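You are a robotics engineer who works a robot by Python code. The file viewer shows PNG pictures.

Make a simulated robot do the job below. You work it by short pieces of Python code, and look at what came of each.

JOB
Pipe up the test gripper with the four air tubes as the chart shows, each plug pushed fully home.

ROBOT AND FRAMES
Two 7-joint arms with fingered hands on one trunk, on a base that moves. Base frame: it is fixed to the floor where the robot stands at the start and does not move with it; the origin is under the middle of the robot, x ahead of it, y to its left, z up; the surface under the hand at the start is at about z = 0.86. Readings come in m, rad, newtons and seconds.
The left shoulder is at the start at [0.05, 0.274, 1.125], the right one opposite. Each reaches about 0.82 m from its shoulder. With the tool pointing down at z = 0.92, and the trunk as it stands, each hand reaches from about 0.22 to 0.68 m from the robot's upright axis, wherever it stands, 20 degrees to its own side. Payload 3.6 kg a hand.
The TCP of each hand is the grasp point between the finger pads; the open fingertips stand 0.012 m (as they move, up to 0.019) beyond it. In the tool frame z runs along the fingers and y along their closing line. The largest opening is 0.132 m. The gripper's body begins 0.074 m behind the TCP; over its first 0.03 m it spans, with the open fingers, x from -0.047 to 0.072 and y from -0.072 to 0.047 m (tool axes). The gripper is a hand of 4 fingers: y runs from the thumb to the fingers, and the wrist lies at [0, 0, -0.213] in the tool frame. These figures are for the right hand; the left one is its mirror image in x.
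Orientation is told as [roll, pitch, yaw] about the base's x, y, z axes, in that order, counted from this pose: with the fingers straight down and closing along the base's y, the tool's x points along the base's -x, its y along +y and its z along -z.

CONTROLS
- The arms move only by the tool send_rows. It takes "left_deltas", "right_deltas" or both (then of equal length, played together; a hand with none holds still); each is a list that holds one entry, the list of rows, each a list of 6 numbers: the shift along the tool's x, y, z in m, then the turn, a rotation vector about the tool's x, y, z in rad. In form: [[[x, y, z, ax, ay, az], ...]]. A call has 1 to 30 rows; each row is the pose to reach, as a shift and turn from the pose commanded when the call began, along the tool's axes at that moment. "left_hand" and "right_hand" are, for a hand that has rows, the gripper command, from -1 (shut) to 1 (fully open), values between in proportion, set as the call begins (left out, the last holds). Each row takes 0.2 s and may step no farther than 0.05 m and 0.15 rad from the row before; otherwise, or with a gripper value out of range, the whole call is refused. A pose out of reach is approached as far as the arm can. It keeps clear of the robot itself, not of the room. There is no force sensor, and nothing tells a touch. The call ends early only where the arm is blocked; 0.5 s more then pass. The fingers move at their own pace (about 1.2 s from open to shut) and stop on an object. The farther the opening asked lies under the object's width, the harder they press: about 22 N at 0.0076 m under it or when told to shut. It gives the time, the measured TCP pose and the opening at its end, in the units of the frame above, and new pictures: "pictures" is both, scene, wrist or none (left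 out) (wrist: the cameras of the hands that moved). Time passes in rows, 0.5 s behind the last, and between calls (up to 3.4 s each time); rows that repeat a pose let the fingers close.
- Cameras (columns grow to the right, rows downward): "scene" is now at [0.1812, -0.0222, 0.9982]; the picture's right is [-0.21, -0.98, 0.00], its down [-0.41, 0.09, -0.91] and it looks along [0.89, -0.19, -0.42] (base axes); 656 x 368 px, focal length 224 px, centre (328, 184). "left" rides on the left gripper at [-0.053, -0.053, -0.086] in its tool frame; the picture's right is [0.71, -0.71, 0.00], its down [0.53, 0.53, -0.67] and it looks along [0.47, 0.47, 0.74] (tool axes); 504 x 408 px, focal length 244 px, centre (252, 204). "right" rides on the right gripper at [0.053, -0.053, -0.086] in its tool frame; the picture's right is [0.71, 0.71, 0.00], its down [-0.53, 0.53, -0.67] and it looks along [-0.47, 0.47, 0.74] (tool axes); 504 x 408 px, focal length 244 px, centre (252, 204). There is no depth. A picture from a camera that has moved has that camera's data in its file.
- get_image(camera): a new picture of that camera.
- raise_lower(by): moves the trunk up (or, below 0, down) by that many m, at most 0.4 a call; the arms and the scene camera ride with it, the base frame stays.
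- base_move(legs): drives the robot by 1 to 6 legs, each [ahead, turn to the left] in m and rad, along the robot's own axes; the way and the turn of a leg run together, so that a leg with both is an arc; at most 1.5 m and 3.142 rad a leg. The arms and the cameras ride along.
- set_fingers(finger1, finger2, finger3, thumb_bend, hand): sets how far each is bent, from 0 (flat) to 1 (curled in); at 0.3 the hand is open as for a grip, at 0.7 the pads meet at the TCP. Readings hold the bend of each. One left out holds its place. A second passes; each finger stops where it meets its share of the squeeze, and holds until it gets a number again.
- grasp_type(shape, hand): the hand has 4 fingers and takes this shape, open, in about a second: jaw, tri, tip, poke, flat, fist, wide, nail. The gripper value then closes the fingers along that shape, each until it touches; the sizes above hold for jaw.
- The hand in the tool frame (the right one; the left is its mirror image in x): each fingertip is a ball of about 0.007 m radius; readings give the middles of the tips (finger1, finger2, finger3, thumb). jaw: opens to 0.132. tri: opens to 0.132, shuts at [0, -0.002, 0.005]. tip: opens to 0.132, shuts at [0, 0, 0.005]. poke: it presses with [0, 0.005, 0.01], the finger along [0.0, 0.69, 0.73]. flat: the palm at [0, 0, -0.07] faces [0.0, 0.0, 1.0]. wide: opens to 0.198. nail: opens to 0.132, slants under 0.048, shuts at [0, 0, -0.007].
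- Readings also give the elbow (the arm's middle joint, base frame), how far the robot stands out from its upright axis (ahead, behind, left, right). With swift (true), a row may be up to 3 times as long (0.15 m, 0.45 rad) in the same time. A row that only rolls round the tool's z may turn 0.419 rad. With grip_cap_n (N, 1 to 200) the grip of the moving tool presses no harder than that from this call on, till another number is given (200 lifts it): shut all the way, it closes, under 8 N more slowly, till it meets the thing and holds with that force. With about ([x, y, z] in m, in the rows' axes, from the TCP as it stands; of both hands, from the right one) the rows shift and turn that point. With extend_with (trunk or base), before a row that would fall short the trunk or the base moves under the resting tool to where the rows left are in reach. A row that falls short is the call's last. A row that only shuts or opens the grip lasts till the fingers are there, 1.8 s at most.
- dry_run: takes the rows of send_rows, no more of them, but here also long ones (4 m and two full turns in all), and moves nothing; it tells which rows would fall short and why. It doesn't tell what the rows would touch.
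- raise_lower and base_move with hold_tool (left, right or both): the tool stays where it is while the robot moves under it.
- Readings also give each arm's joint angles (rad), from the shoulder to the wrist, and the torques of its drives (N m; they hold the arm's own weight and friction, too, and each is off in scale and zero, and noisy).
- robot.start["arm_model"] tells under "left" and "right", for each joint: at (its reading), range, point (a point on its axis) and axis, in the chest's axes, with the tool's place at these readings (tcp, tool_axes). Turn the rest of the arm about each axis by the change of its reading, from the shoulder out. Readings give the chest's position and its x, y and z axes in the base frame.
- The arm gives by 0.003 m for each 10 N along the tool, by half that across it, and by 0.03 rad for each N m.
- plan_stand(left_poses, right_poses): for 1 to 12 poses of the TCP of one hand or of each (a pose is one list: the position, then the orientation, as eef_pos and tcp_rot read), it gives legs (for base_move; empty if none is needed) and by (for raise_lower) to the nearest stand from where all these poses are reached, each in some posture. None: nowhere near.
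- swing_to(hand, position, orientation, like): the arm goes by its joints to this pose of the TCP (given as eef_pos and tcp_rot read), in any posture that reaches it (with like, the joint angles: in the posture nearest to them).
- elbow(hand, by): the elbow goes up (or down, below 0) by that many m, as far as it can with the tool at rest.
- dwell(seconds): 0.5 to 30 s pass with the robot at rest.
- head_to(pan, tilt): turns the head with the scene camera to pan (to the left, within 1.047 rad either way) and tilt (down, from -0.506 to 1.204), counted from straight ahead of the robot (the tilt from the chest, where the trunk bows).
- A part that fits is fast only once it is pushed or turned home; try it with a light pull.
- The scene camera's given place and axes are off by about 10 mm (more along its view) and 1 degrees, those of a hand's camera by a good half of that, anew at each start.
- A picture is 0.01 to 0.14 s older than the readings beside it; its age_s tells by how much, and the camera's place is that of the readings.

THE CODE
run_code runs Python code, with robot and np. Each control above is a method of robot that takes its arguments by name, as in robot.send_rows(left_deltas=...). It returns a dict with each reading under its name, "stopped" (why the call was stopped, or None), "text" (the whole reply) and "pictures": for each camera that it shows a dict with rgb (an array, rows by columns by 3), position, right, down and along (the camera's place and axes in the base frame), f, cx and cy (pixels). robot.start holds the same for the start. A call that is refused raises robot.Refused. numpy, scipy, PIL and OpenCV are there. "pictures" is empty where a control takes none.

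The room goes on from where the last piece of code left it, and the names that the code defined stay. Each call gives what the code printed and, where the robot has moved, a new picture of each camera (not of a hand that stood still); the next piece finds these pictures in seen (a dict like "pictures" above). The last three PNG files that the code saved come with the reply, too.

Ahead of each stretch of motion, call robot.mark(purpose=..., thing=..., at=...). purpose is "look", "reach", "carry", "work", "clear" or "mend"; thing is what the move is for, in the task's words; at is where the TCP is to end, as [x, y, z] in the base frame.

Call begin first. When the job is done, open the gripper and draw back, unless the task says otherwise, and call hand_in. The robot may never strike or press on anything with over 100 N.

Request:
begin()

```text
The code runs in /workdir/runs/start0.
clock: 0.0
left_eef_pos: [0.4157, 0.0456, 1.1862]
left_tcp_rot: [0.001, 0.0, 0.001]
left_finger_gap: 0.1317
left_shape: jaw
left_bend: [0.3, 0.3, 0.3, 0.3]
left_fingertips: [[-0.0729, 0.0, 0.0047], [0.0, 0.0726, 0.0048], [0.0723, 0.0003, 0.0054], [0.0003, -0.0736, 0.0049]]
left_joint angles: [2.032, 0.583, -1.03, 1.312, -1.171, 1.988, -0.251]
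left_joint torques: [12.27, 5.31, 5.43, -1.13, 0.03, -0.11, -0.04]
left_elbow: [0.3222, 0.29, 1.2738]
right_eef_pos: [0.3284, -0.2596, 1.1269]
right_tcp_rot: [0.001, -0.001, 0.001]
right_finger_gap: 0.1321
right_shape: jaw
right_bend: [0.3, 0.3, 0.3, 0.3]
right_fingertips: [[0.0714, -0.0003, 0.0054], [-0.0007, 0.0716, 0.0049], [-0.0723, -0.0006, 0.0055], [-0.0005, -0.0724, 0.0053]]
right_joint angles: [1.59, 1.26, -0.695, 2.073, 2.142, -2.011, -0.213]
right_joint torques: [10.49, 3.53, 4.81, -2.53, 0.02, -0.02, 0.1]
right_elbow: [0.2506, -0.5033, 1.2052]
trunk travel left (down, up): [-0.375, 0.301]
robot x, y, heading: [0.0013, 0.0006, 0.002]
stands out: [0.497, 0.259, 0.361, 0.573]
chest position: [0.0115, 0.0001, 1.0988]
chest axes: [[0.9987, 0.0, -0.0502], [0.0, 1.0, 0.0], [0.0502, 0.0, 0.9987]]
head pan, tilt: [-0.211, 0.429]
at 0 s; pictures: scene, right, left
```

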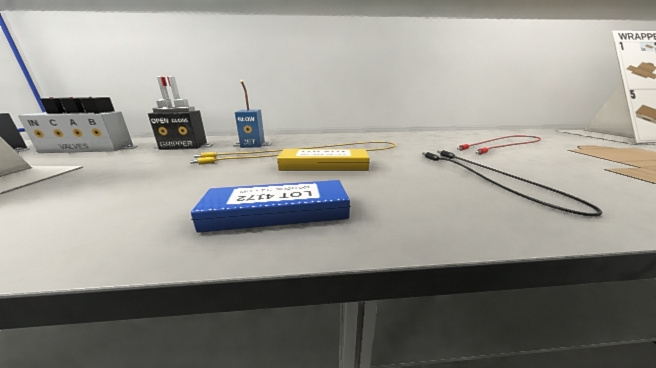

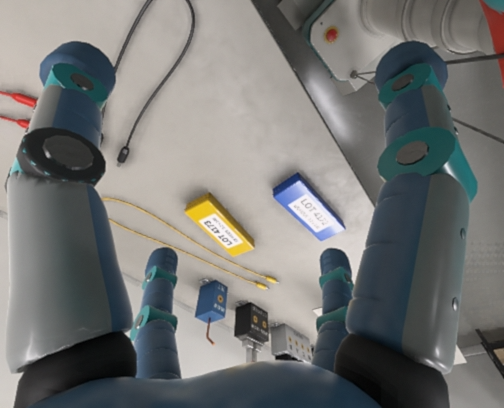

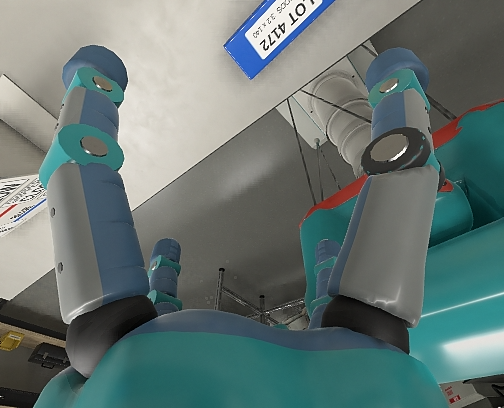

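```python
from PIL import Image
import cv2, os
print(os.getcwd())
print(robot.start.keys())
for k,v in robot.start['pictures'].items():
    print(k,{a:(b if a!='rgb' else b.shape) for a,b in v.items()})
def save(p,name,scale=2,crop=None):
    im=p['rgb'] if isinstance(p,dict) else p
    if crop: 
        x0,y0,x1,y1=crop; im=im[y0:y1,x0:x1]
    im=cv2.resize(np.ascontiguousarray(im),None,fx=scale,fy=scale,interpolation=cv2.INTER_CUBIC)
    Image.fromarray(im).save(name)
P=robot.start['pictures']
save(P['scene'],'s0.png',2.5)
save(P['right'],'r0.png',2.5)
save(P['left'],'l0.png',2.5)
print(robot.start['arm_model'])
```

```text
/workdir/runs/start0
dict_keys(['stopped', 'text', 'clock', 'left_eef_pos', 'left_tcp_rot', 'left_finger_gap', 'left_shape', 'left_bend', 'left_fingertips', 'left_joint angles', 'left_joint torques', 'left_elbow', 'right_eef_pos', 'right_tcp_rot', 'right_finger_gap', 'right_shape', 'right_bend', 'right_fingertips', 'right_joint angles', 'right_joint torques', 'right_elbow', 'trunk travel left (down, up)', 'robot x, y, heading', 'stands out', 'chest position', 'chest axes', 'head pan, tilt', 'pictures', 'arm_model'])
scene {'position': array([ 0.1812, -0.0222,  0.9982]), 'right': array([-2.099e-01, -9.777e-01,  2.000e-04]), 'down': array([-0.4074,  0.0873, -0.9091]), 'along': array([ 0.8888, -0.1909, -0.4167]), 'f': 224.4, 'cx': 328.0, 'cy': 184.0, 'age_s': 0.05, 'rgb': (368, 656, 3)}
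right {'position': array([ 0.2746, -0.3139,  1.2132]), 'right': array([-7.076e-01,  7.067e-01, -4.000e-04]), 'down': array([0.5253, 0.5263, 0.6687]), 'along': array([ 0.4728,  0.4729, -0.7436]), 'f': 243.9, 'cx': 252.0, 'cy': 204.0, 'age_s': 0.042, 'rgb': (408, 504, 3)}
left {'position': array([ 0.4688, -0.0076,  1.271 ]), 'right': array([-0.7075, -0.7067,  0.0016]), 'down': array([-0.5246,  0.5265,  0.6691]), 'along': array([-0.4737,  0.4726, -0.7432]), 'f': 243.9, 'cx': 252.0, 'cy': 204.0, 'age_s': 0.035, 'rgb': (408, 504, 3)}
{'left': {'at': [2.03174, 0.58329, -1.02974, 1.31179, -1.17199, 1.98723, -0.2508], 'range': [[-1.15192, 2.96706], [-0.40143, 2.56563], [-2.56563, 2.56563], [0.03491, 2.51327], [-2.86234, 2.86234], [-2.00713, 2.00713], [-3.00197, 3.00197]], 'point': [[0.0189, 0.2146, 0.0015], [0.0369, 0.2741, 0.0292], [0.1174, 0.2872, 0.0752], [0.3047, 0.2902, 0.1912], [0.348, 0.2196, 0.2411], [0.3883, 0.0461, 0.3224], [0.3911, 0.0461, 0.2675]], 'axis': [[0.0003, -0.9553, -0.2955], [-0.4455, -0.2647, 0.8553], [-0.8595, -0.1409, -0.4913], [0.5109, -0.2645, -0.8179], [-0.2059, 0.8862, -0.4151], [0.9675, 0.2479, 0.0494], [-0.0509, -0.0003, 0.9987]], 'slides': [False, False, False, False, False, False, False], 'tcp': [0.3991, 0.0461, 0.1098], 'tool_axes': [[-0.9987, 0.0003, -0.0509], [0.0003, 1.0, 0.0003], [0.0509, 0.0003, -0.9987]]}, 'right': {'at': [1.58982, 1.25995, -0.69447, 2.07363, 2.14239, -2.01097, -0.21363], 'range': [[-1.15192, 2.96706], [-0.40143, 2.56563], [-2.56563, 2.56563], [0.03491, 2.51327], [-2.86234, 2.86234], [-2.00713, 2.00713], [-3.00197, 3.00197]], 'point': [[0.0189, -0.2145, 0.0015], [0.039, -0.2765, 0.0211], [0.0927, -0.3495, 0.0447], [0.2327, -0.5027, 0.1185], [0.2702, -0.433, 0.174], [0.3034, -0.2598, 0.2592], [0.3062, -0.2598, 0.2042]], 'axis':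 [[-0.0003, -0.9553, 0.2955], [0.0199, -0.2955, -0.9551], [0.5733, -0.7793, 0.253], [-0.6421, -0.2355, 0.7295], [0.1697, 0.8844, 0.4349], [0.9761, -0.2116, 0.0493], [0.0504, -0.0004, -0.9987]], 'slides': [False, False, False, False, False, False, False], 'tcp': [0.3141, -0.2599, 0.0466], 'tool_axes': [[-0.9987, -0.0004, -0.0504], [-0.0003, 1.0, -0.0004], [0.0504, -0.0004, -0.9987]]}}
at 0 s; pictures: s0.png, r0.png, l0.png
```

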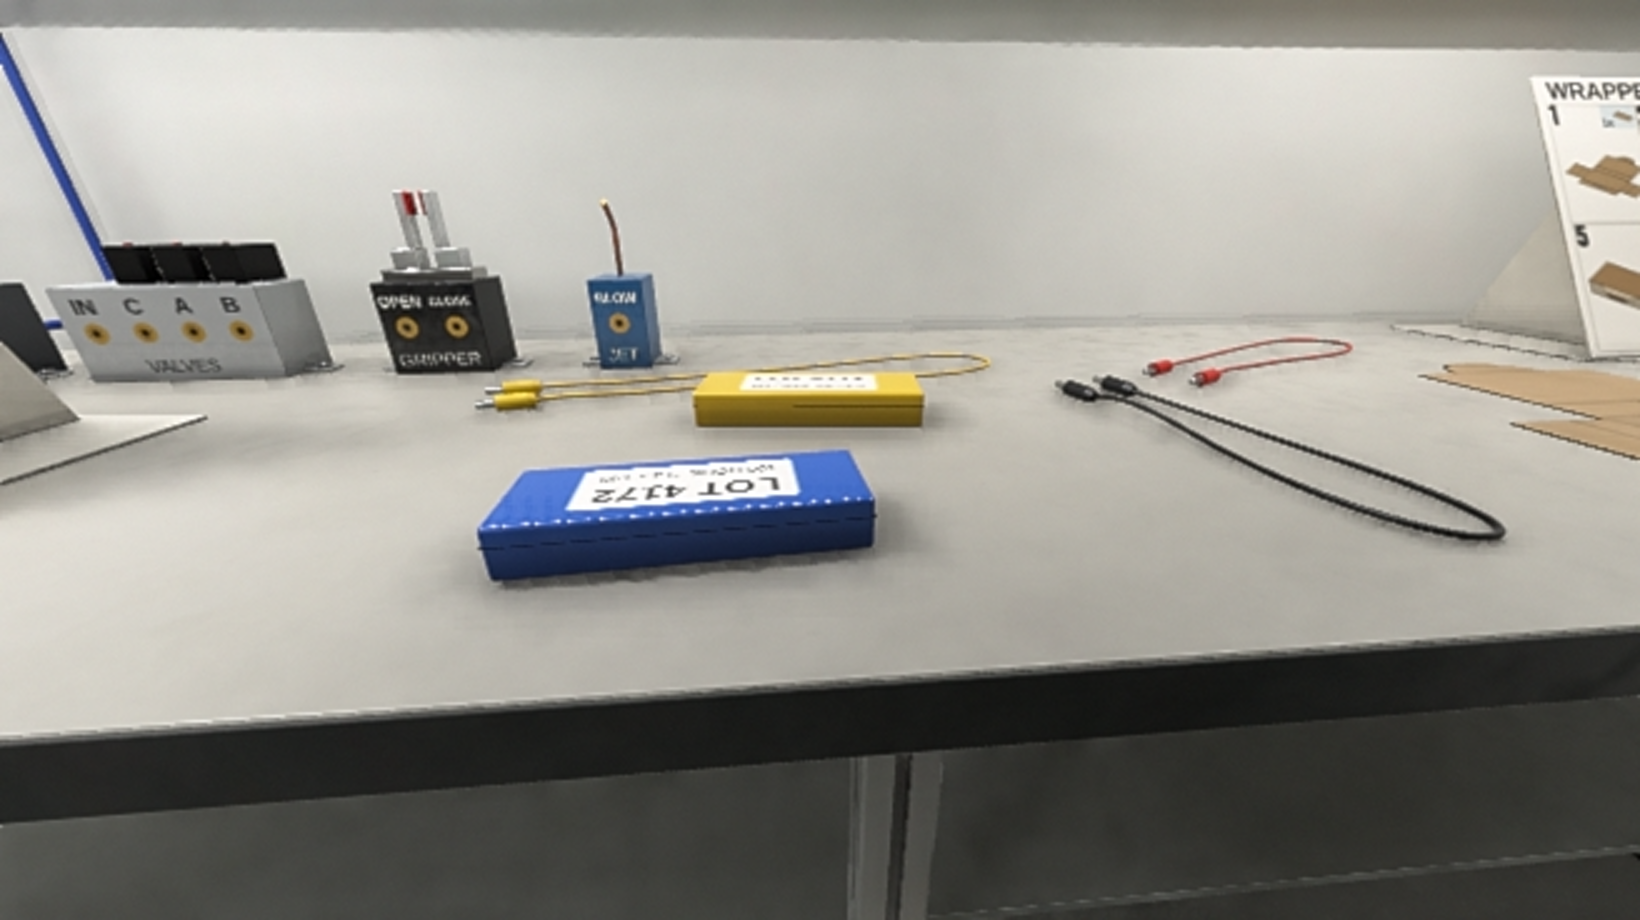

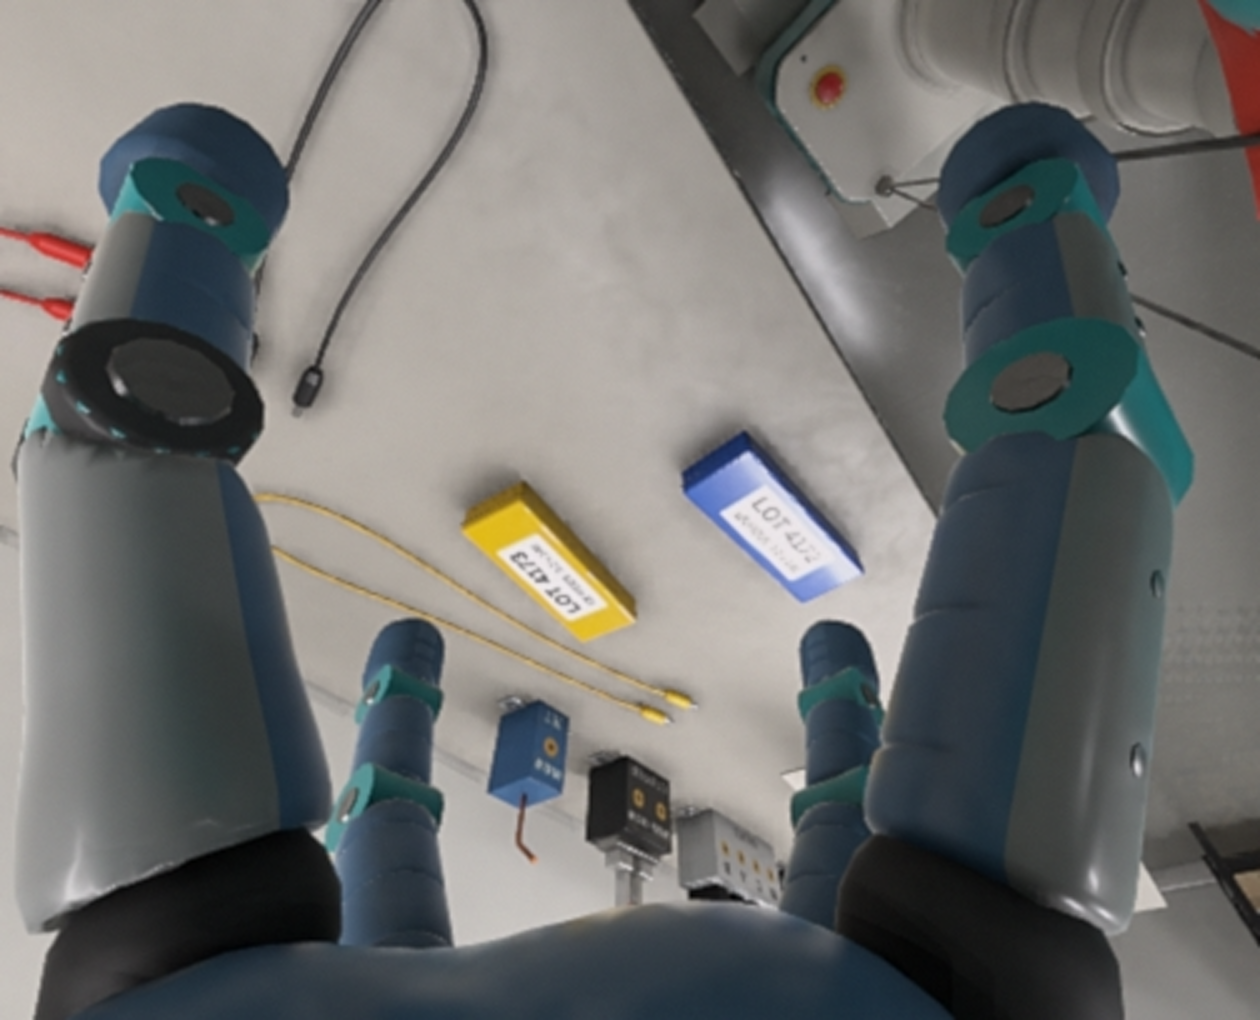

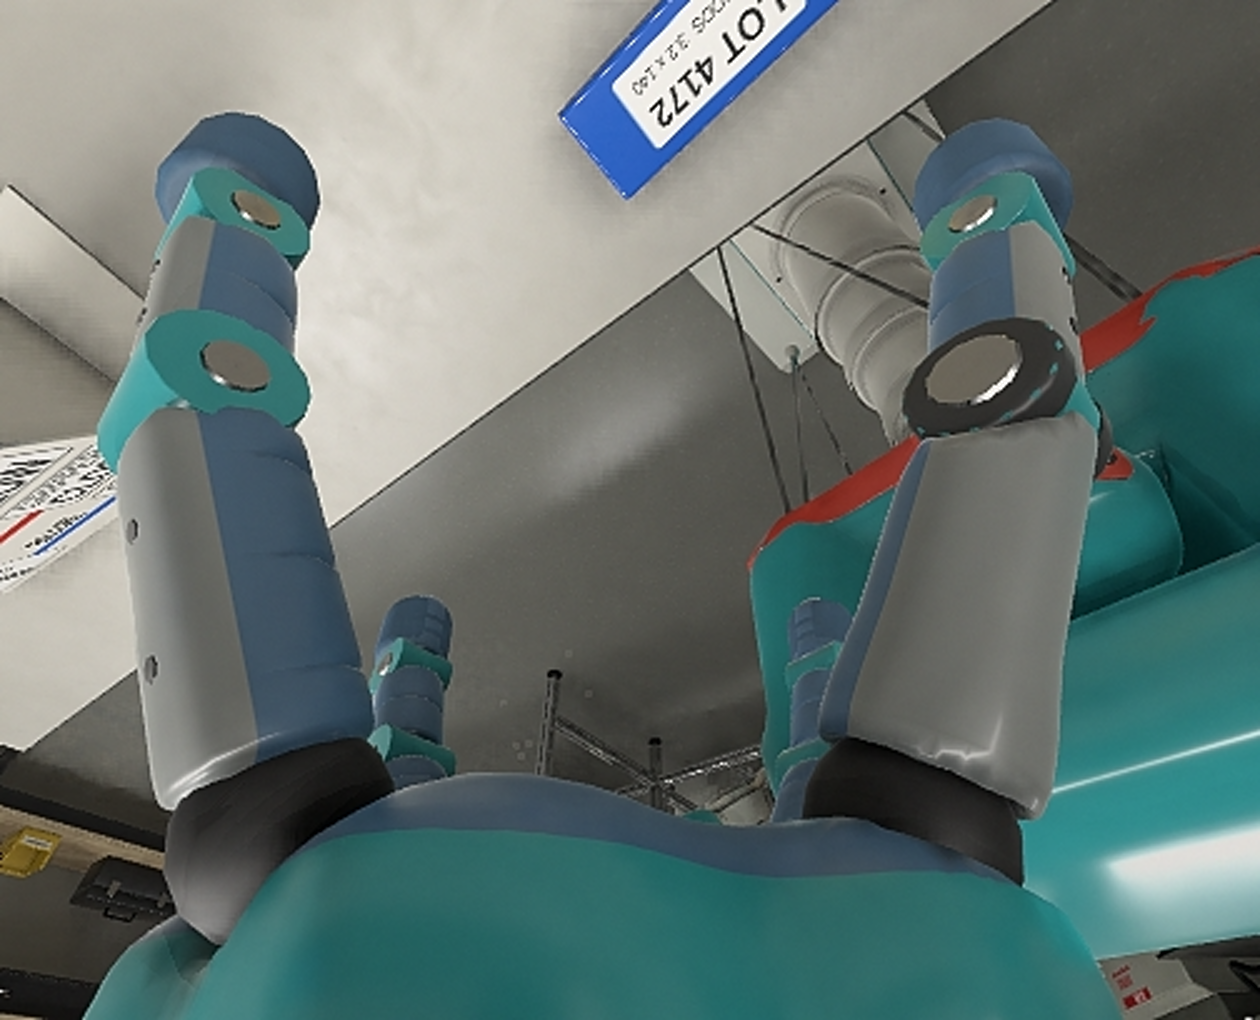

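```python
robot.mark(purpose="look",thing="chart and fourth tube",at=[0.4157,0.0456,1.1862])
r=robot.head_to(pan=0.75,tilt=0.3)
print(r['text'])
S1=r['pictures']['scene']
save(S1,'s1.png',2.5)
```

```text
clock: 1.6
left_eef_pos: [0.4157, 0.0457, 1.1857]
left_tcp_rot: [0.001, 0.002, 0.001]
left_finger_gap: 0.1317
left_shape: jaw
left_bend: [0.3, 0.3, 0.3, 0.3]
left_fingertips: [[-0.0729, 0.0, 0.0047], [0.0, 0.0726, 0.0048], [0.0723, 0.0003, 0.0054], [0.0003, -0.0736, 0.0049]]
left_joint angles: [2.032, 0.583, -1.03, 1.312, -1.171, 1.986, -0.25]
left_joint torques: [12.43, 5.18, 4.85, -0.93, -0.02, -0.02, -0.15]
left_elbow: [0.3222, 0.29, 1.2738]
right_eef_pos: [0.3281, -0.2597, 1.1267]
right_tcp_rot: [0.001, 0.001, 0.001]
right_finger_gap: 0.1321
right_shape: jaw
right_bend: [0.3, 0.3, 0.3, 0.3]
right_fingertips: [[0.0714, -0.0003, 0.0054], [-0.0007, 0.0716, 0.0049], [-0.0723, -0.0006, 0.0055], [-0.0005, -0.0724, 0.0053]]
right_joint angles: [1.588, 1.26, -0.695, 2.075, 2.142, -2.009, -0.213]
right_joint torques: [10.53, 3.74, 5.1, -2.12, -0.04, -0.07, 0.07]
right_elbow: [0.2506, -0.5033, 1.2052]
trunk travel left (down, up): [-0.375, 0.301]
robot x, y, heading: [0.0013, 0.0006, 0.002]
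stands out: [0.497, 0.259, 0.361, 0.573]
chest position: [0.0115, 0.0001, 1.0988]
chest axes: [[0.9987, 0.0, -0.0502], [0.0, 1.0, 0.0], [0.0502, 0.0, 0.9987]]
head pan, tilt: [0.749, 0.302]
at 2 s; pictures: scene, s1.png
```

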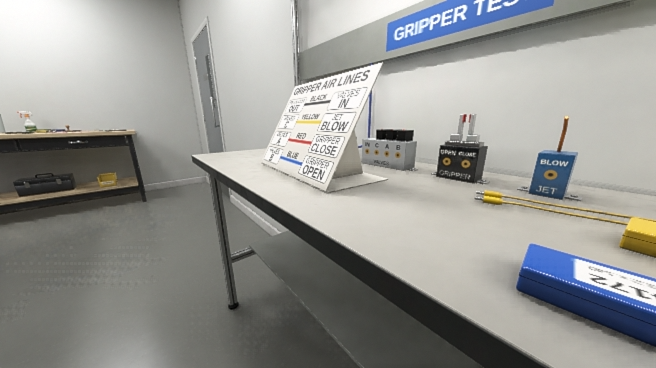

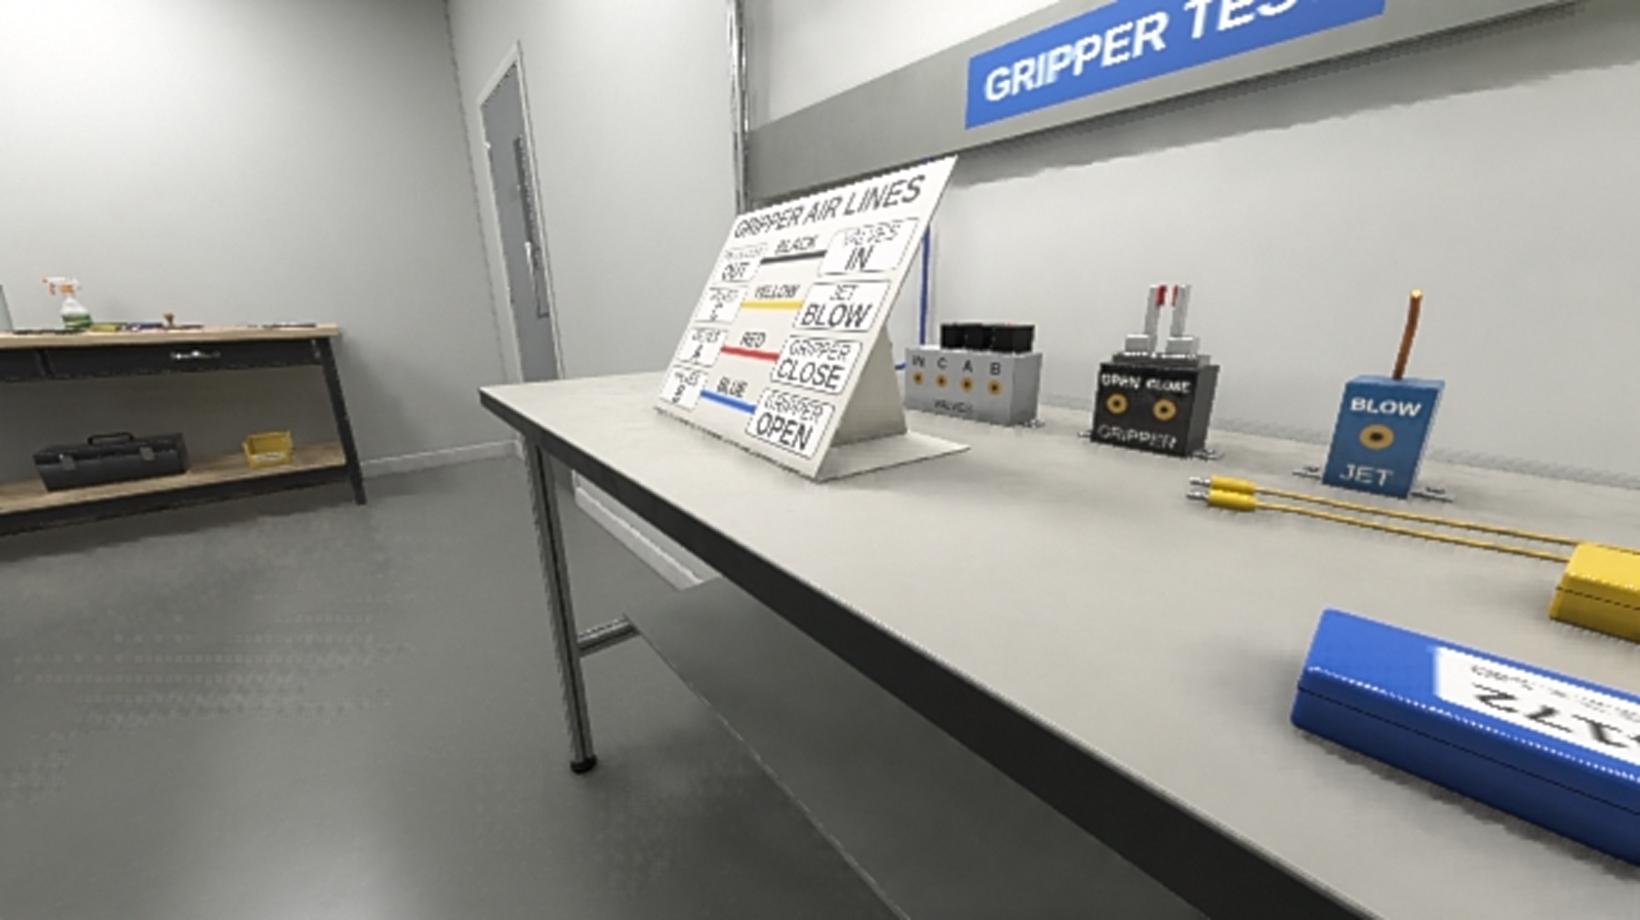

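```python
def grab(cam,n=1):
    ps=[]
    for i in range(n):
        r=robot.get_image(camera=cam)
        ps.append(r['pictures'][cam])
    p=dict(ps[-1]); p['rgb']=np.clip(np.mean([q['rgb'].astype(float) for q in ps],0)+0.5,0,255).astype(np.uint8)
    return p
S1=grab('scene',6)
save(S1,'s1c.png',8,(250,50,420,200))
print({a:b for a,b in S1.items() if a!='rgb'})
```

```text
{'position': array([0.1565, 0.0733, 1.0118]), 'right': array([ 6.805e-01, -7.327e-01, -6.000e-04]), 'down': array([-0.2186, -0.2022, -0.9546]), 'along': array([ 0.6993,  0.6498, -0.2978]), 'f': 224.4, 'cx': 328.0, 'cy': 184.0, 'age_s': 0.026}
at 2 s; pictures: s1c.png
```

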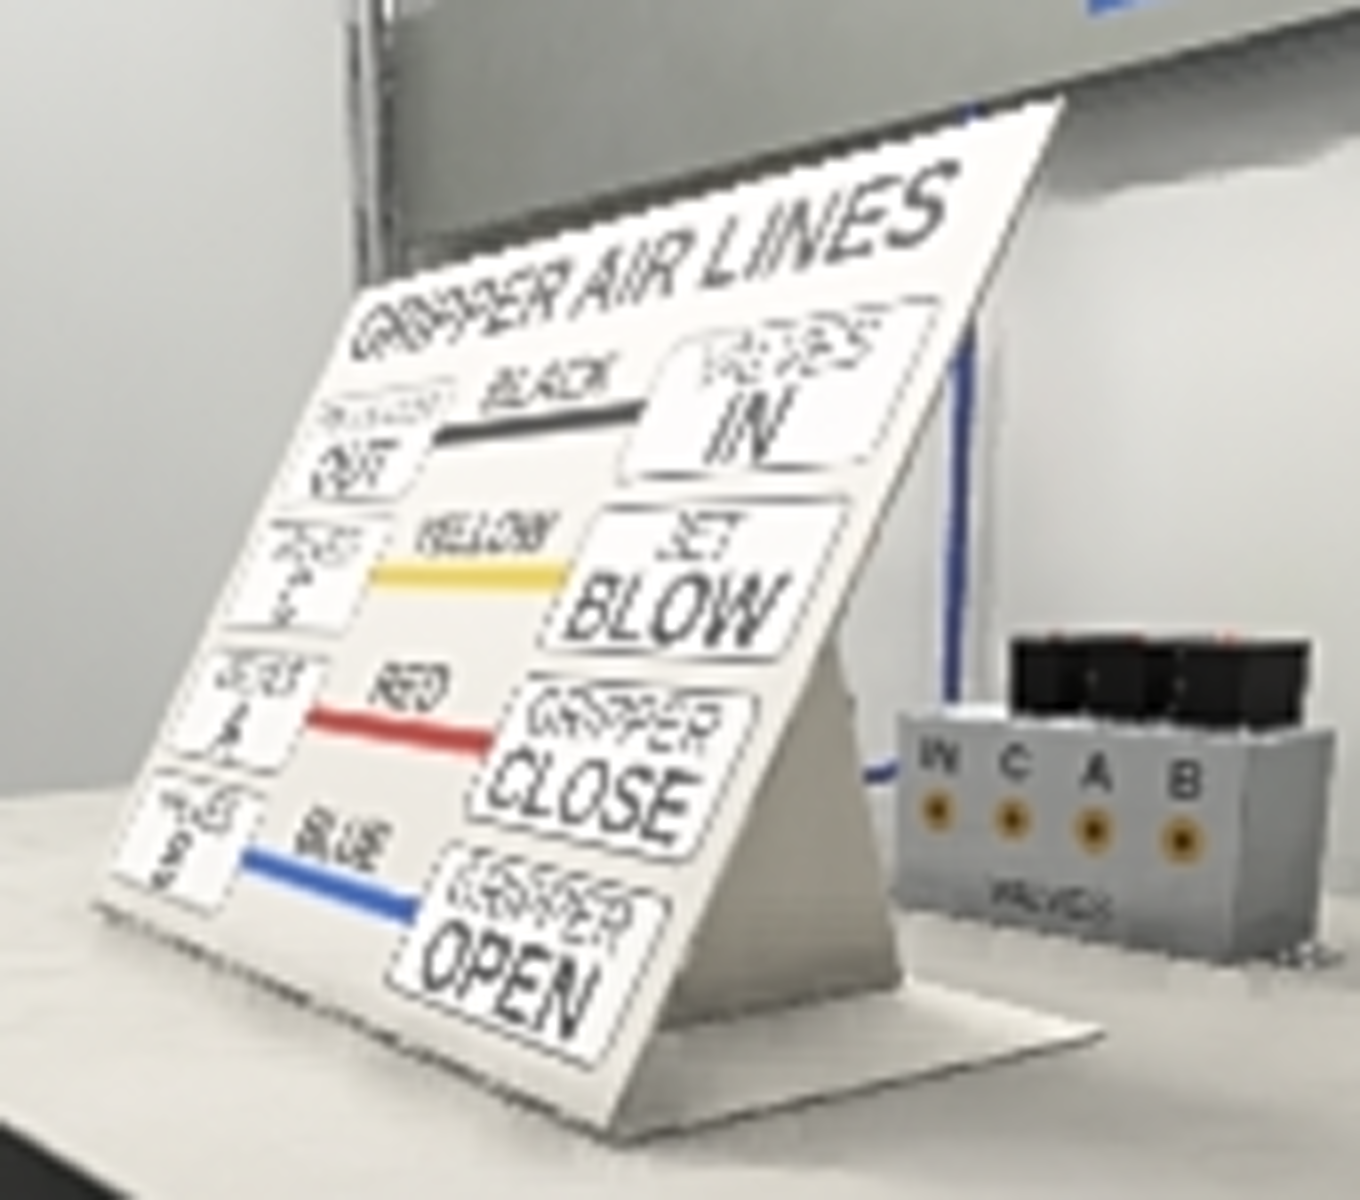

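```python
def ray(p,u,v):
    d=p['along']+p['right']*(u-p['cx'])/p['f']+p['down']*(v-p['cy'])/p['f']
    return np.array(p['position'],float), d/np.linalg.norm(d)
def onz(p,u,v,z=0.86):
    o,d=ray(p,u,v); return o+d*(z-o[2])/d[2]
def proj(p,X):
    d=np.asarray(X,float)-p['position']
    z=d@p['along']
    return np.stack([p['cx']+p['f']*(d@p['right'])/z,p['cy']+p['f']*(d@p['down'])/z],-1)
def tri(obs):
    A=np.zeros((3,3));b=np.zeros(3)
    for p,u,v in obs:
        o,d=ray(p,u,v);M=np.eye(3)-np.outer(d,d);A+=M;b+=M@o
    X=np.linalg.solve(A,b)
    return X,[np.round(proj(p,X)-[u,v],1) for p,u,v in obs]
np.set_printoptions(precision=4,suppress=True,linewidth=160)
S0=P['scene'];R0=P['right'];L0=P['left']
k=2.5
for n,(u,v) in dict(edgeL=(0,738),edgeR=(1640,625),yplug1=(520,387),yplug2=(515,402),black1=(1078,390),black2=(1118,385),blackloop=(1500,535),red1=(1160,368),red2=(1207,377),redloop=(1350,345),jetL=(598,367),jetR=(650,367),grL=(395,374),grR=(495,372),valL=(92,380),valR=(297,377),blueFL=(495,580),blueFR=(873,547),yFL=(697,426),yFR=(922,426),wall=(900,330),chartbase=(205,417)).items():
    print(n,onz(S0,u/k,v/k))
for n,(u,v) in dict(chFR=(815,480),chFL=(653,410),chBR=(970,448),corner=(482,390),edge=(1385,918),valL=(905,408),valR=(1020,425),grL=(1090,446),grR=(1190,458),jetL=(1322,484),jetR=(1408,498)).items():
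    print(n,onz(S1,u/k,v/k))
print('BLOW',tri([(S0,618/k,323/k),(S1,1376/k,436/k),(R0,551/k,746/k)]))
print('CLOSE',tri([(S0,457/k,326/k),(S1,1163/k,409/k),(R0,639/k,797/k)]))
print('OPEN',tri([(S0,407/k,327/k),(S1,1116/k,403/k),(R0,661/k,812/k)]))
print('B',tri([(S0,240/k,330/k),(S1,994/k,387/k),(R0,726/k,848/k)]))
print('yplug',tri([(S0,515/k,402/k),(S1,1232/k,500/k),(R0,680/k,700/k)]))
```

```text
edgeL [0.3395 0.1819 0.86  ]
edgeR [ 0.2746 -0.3444  0.86  ]
yplug1 [0.6692 0.1262 0.86  ]
yplug2 [0.6286 0.1198 0.86  ]
black1 [ 0.5655 -0.3192  0.86  ]
black2 [ 0.5708 -0.3603  0.86  ]
blackloop [ 0.3302 -0.3727  0.86  ]
red1 [ 0.6092 -0.4344  0.86  ]
red2 [ 0.5753 -0.4525  0.86  ]
redloop [ 0.646  -0.7022  0.86  ]
jetL [0.7211 0.0721 0.86  ]
jetR [0.711 0.025 0.86 ]
grL [0.7342 0.2449 0.86  ]
grR [0.7226 0.1601 0.86  ]
valL [0.7677 0.4903 0.86  ]
valR [0.7414 0.3241 0.86  ]
blueFL [0.3899 0.0669 0.86  ]
blueFR [ 0.3809 -0.089   0.86  ]
yFL [ 0.5479 -0.0153  0.86  ]
yFR [ 0.5158 -0.1651  0.86  ]
wall [ 0.8207 -0.2574  0.86  ]
chartbase [0.639  0.3257 0.86  ]
chFR [0.4701 0.3703 0.86  ]
chFL [0.5252 0.706  0.86  ]
chBR [0.6411 0.3239 0.86  ]
corner [0.426  1.0237 0.86  ]
edge [0.3264 0.0376 0.86  ]
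valL [0.7529 0.4775 0.86  ]
valR [0.7648 0.3287 0.86  ]
grL [0.7278 0.2406 0.86  ]
grR [0.7481 0.1594 0.86  ]
jetL [0.7378 0.0668 0.86  ]
jetR [0.7409 0.0182 0.86  ]
BLOW (array([0.7553, 0.0503, 0.9007]), [array([ 0.8, -3.3]), array([-4.4, -0.8]), array([-0.3, -3.6])])
CLOSE (array([0.7765, 0.1995, 0.8993]), [array([-0. , -3.1]), array([-2.5, -1.5]), array([-0.9, -4.1])])
OPEN (array([0.785 , 0.2451, 0.8991]), [array([-0.1, -3.2]), array([-2.5, -2. ]), array([-1.2, -4.6])])
B (array([0.8037, 0.3903, 0.898 ]), [array([-0.1, -3. ]), array([-2.1, -2.2]), array([-1.6, -4.6])])
yplug (array([0.6366, 0.1196, 0.8657]), [array([ 0.6, -4.1]), array([-4.2, -2.2]), array([-0.7, -4.5])])
at 2 s; pictures: none, as the robot has not moved
```

```python
robot.mark(purpose="look",thing="blue tube",at=[0.3284,-0.2596,1.1269])
r=robot.head_to(pan=-0.85,tilt=0.15)
S2=grab('scene',4)
save(S2,'s2.png',2.5)
```

```text
at 4 s; pictures: scene, s2.png
```

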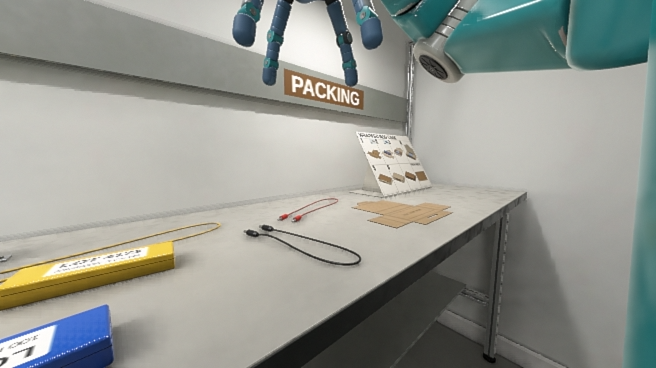

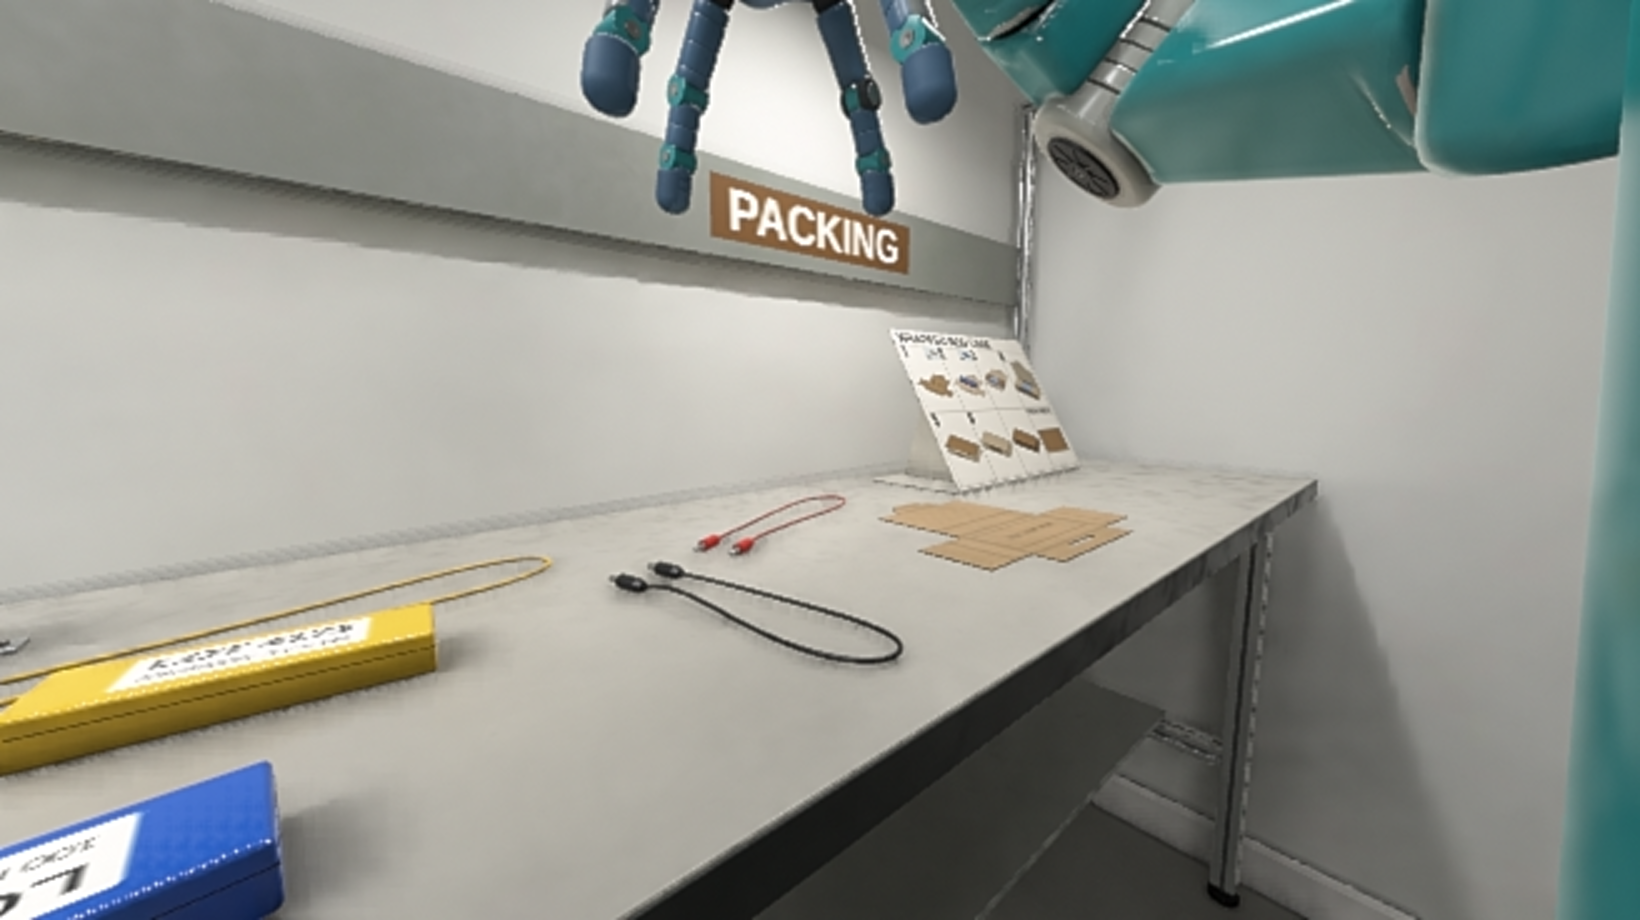

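```python
robot.mark(purpose="look",thing="blue tube and regulator",at=[0.4157,0.0456,1.1862])
r=robot.head_to(pan=0.45,tilt=-0.3)
S3=grab('scene',3)
save(S3,'s3.png',2.5)
```

```text
at 6 s; pictures: scene, s3.png
```

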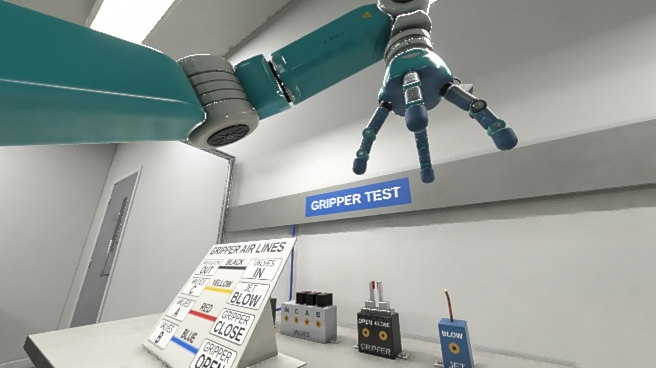

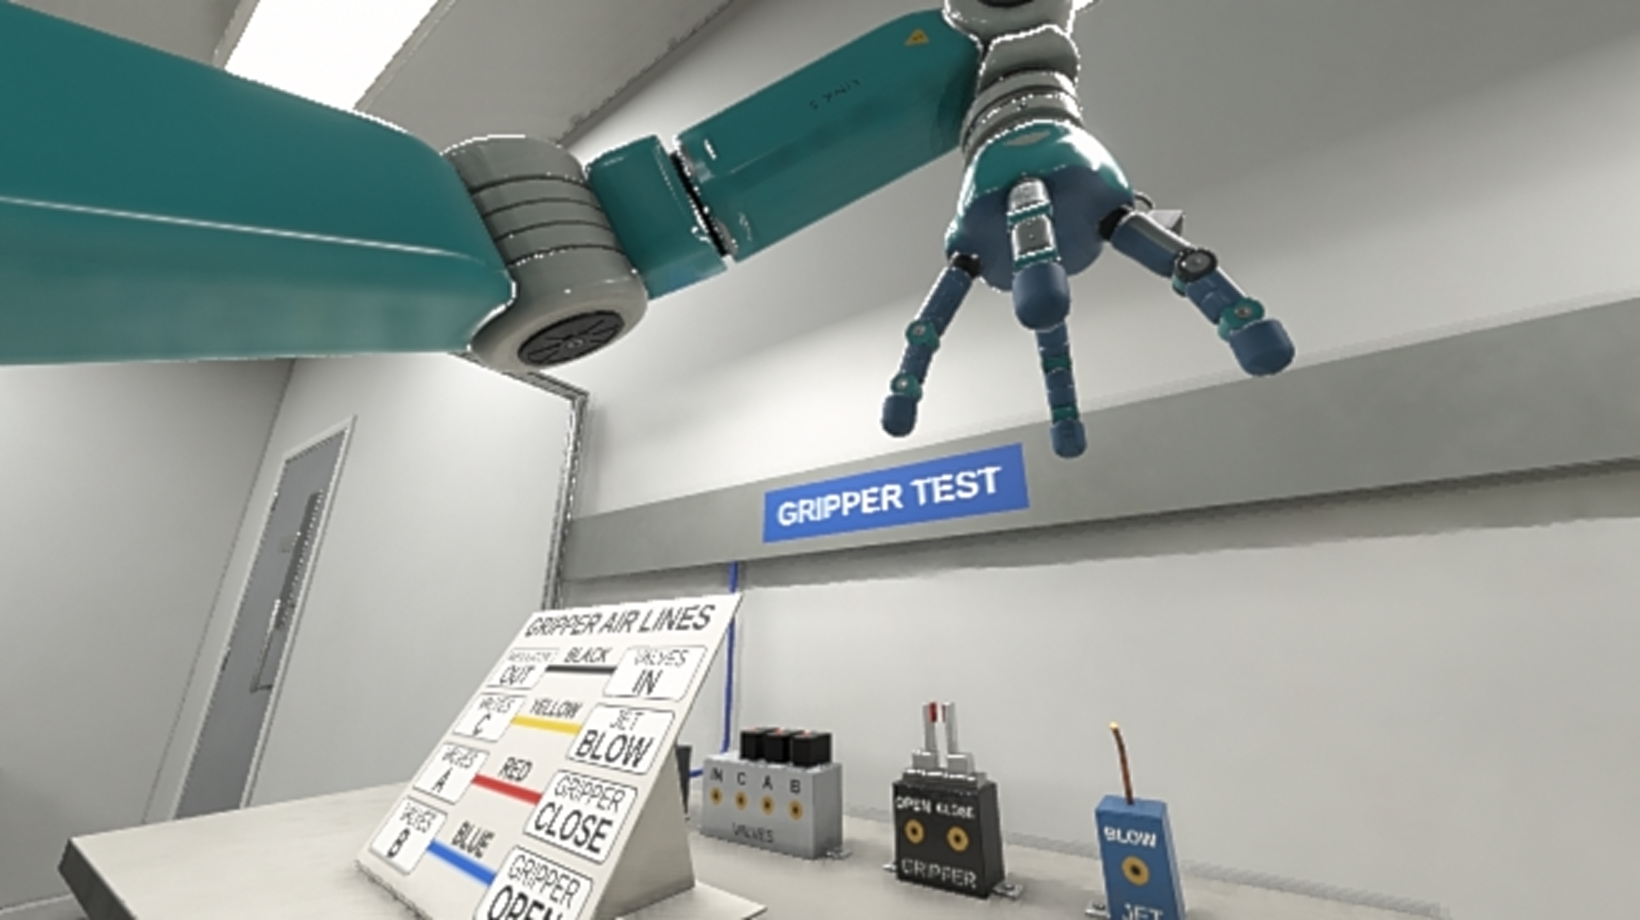

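```python
robot.mark(purpose="look",thing="blue tube and regulator",at=[0.4157,0.0456,1.46])
r=robot.raise_lower(by=0.28)
print(r['text'])
r=robot.head_to(pan=0.55,tilt=0.62)
S4=grab('scene',4)
save(S4,'s4.png',2.5)
R4=grab('right',2);L4=grab('left',2)
```

```text
clock: 9.5
left_eef_pos: [0.4167, 0.046, 1.4647]
left_tcp_rot: [0.001, 0.002, 0.001]
left_finger_gap: 0.1317
left_shape: jaw
left_bend: [0.3, 0.3, 0.3, 0.3]
left_fingertips: [[-0.0729, 0.0, 0.0047], [0.0, 0.0726, 0.0048], [0.0723, 0.0003, 0.0054], [0.0003, -0.0736, 0.0049]]
left_joint angles: [1.976, 0.548, -1.012, 1.257, -1.206, 2.005, -0.29]
left_joint torques: [12.76, 5.32, 5.28, -1.14, 0.06, 0.01, -0.08]
left_elbow: [0.3147, 0.2847, 1.5462]
right_eef_pos: [0.3288, -0.2605, 1.406]
right_tcp_rot: [0.001, 0.001, 0.001]
right_finger_gap: 0.1321
right_shape: jaw
right_bend: [0.3, 0.3, 0.3, 0.3]
right_fingertips: [[0.0714, -0.0003, 0.0054], [-0.0007, 0.0716, 0.0049], [-0.0723, -0.0006, 0.0055], [-0.0005, -0.0724, 0.0053]]
right_joint angles: [1.55, 1.234, -0.717, 2.035, 2.115, -2.014, -0.246]
right_joint torques: [11.11, 3.31, 5.3, -2.18, 0.07, -0.09, 0.08]
right_elbow: [0.2419, -0.502, 1.4856]
trunk travel left (down, up): [-0.655, 0.021]
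robot x, y, heading: [0.0013, 0.0006, 0.002]
stands out: [0.497, 0.259, 0.356, 0.571]
chest position: [0.0011, 0.0002, 1.3744]
chest axes: [[1.0, 0.0, -0.001], [0.0, 1.0, 0.0001], [0.001, -0.0001, 1.0]]
head pan, tilt: [0.45, -0.302]
at 11 s; pictures: scene, right, left, s4.png
```

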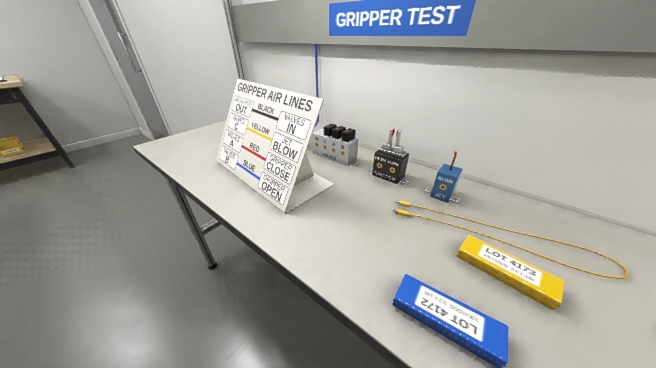

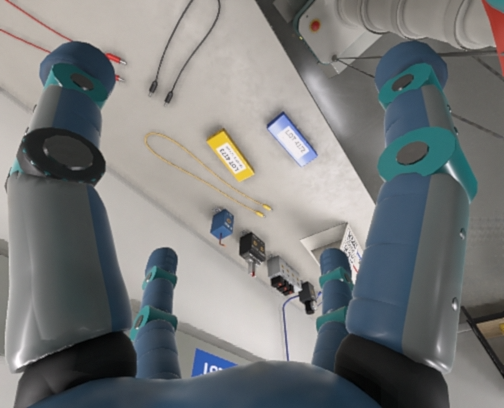

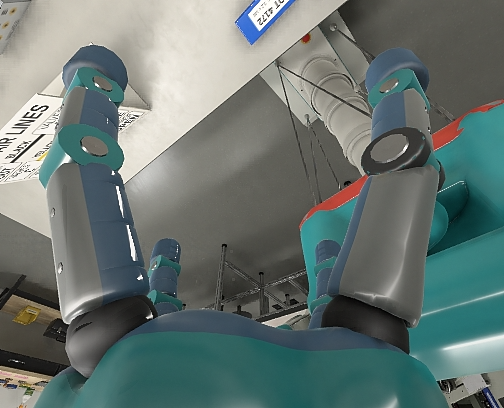

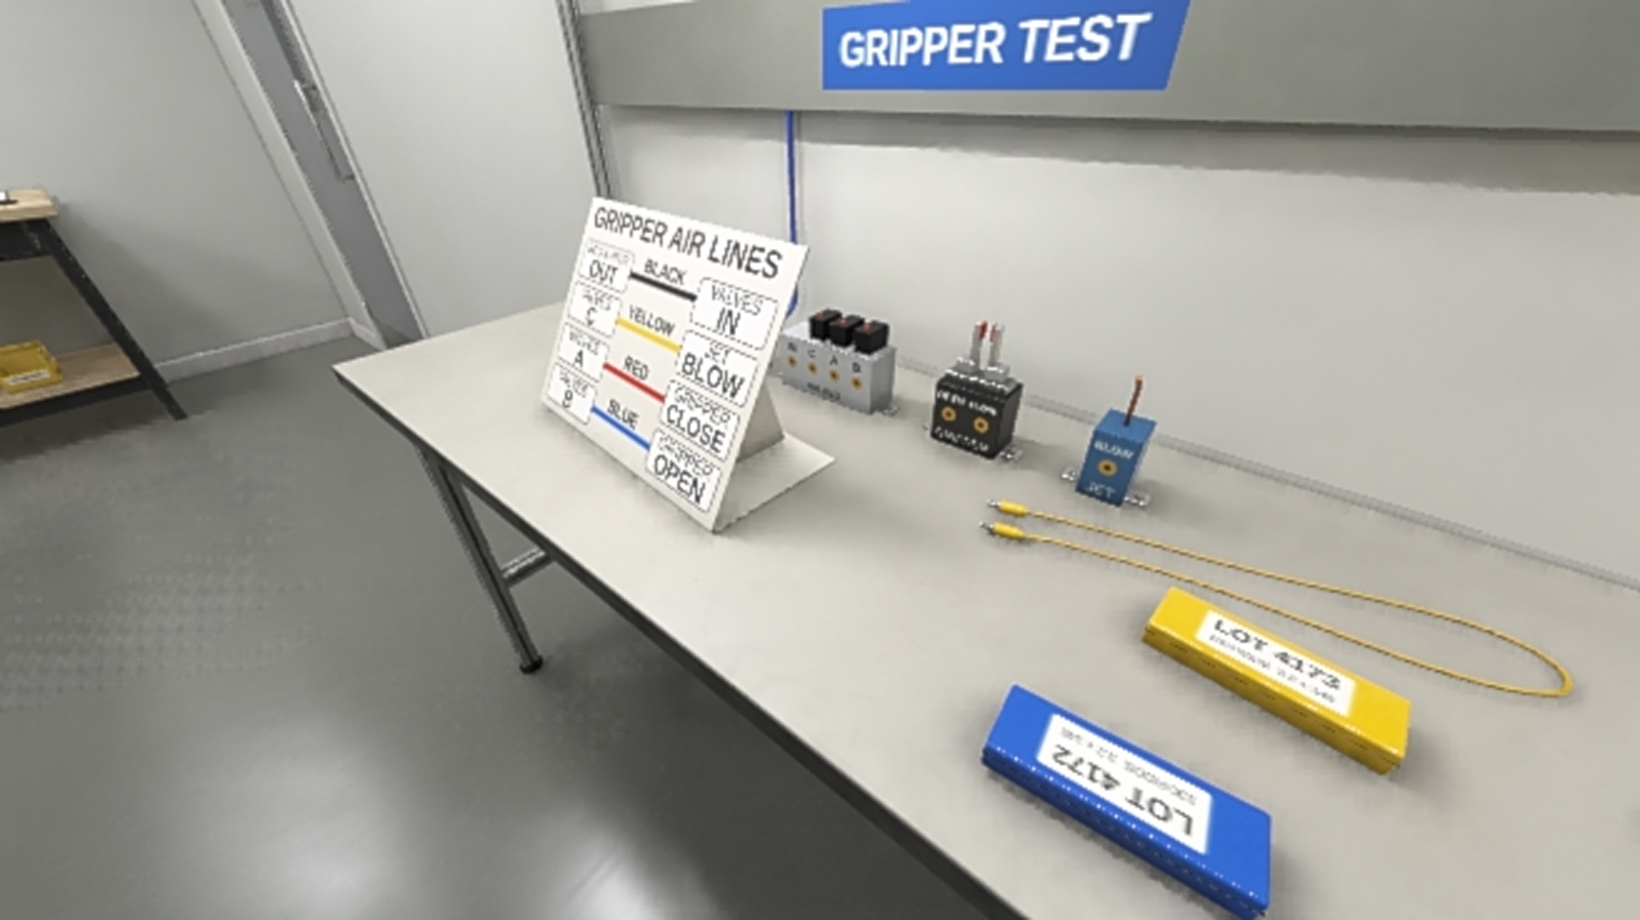

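```python
R4=grab('right',6)
save(R4,'r4c.png',8,(200,190,370,340))
save(R4,'r4.png',2.5)
save(L4,'l4.png',2.5)
```

```text
at 11 s; pictures: r4c.png, r4.png, l4.png
```

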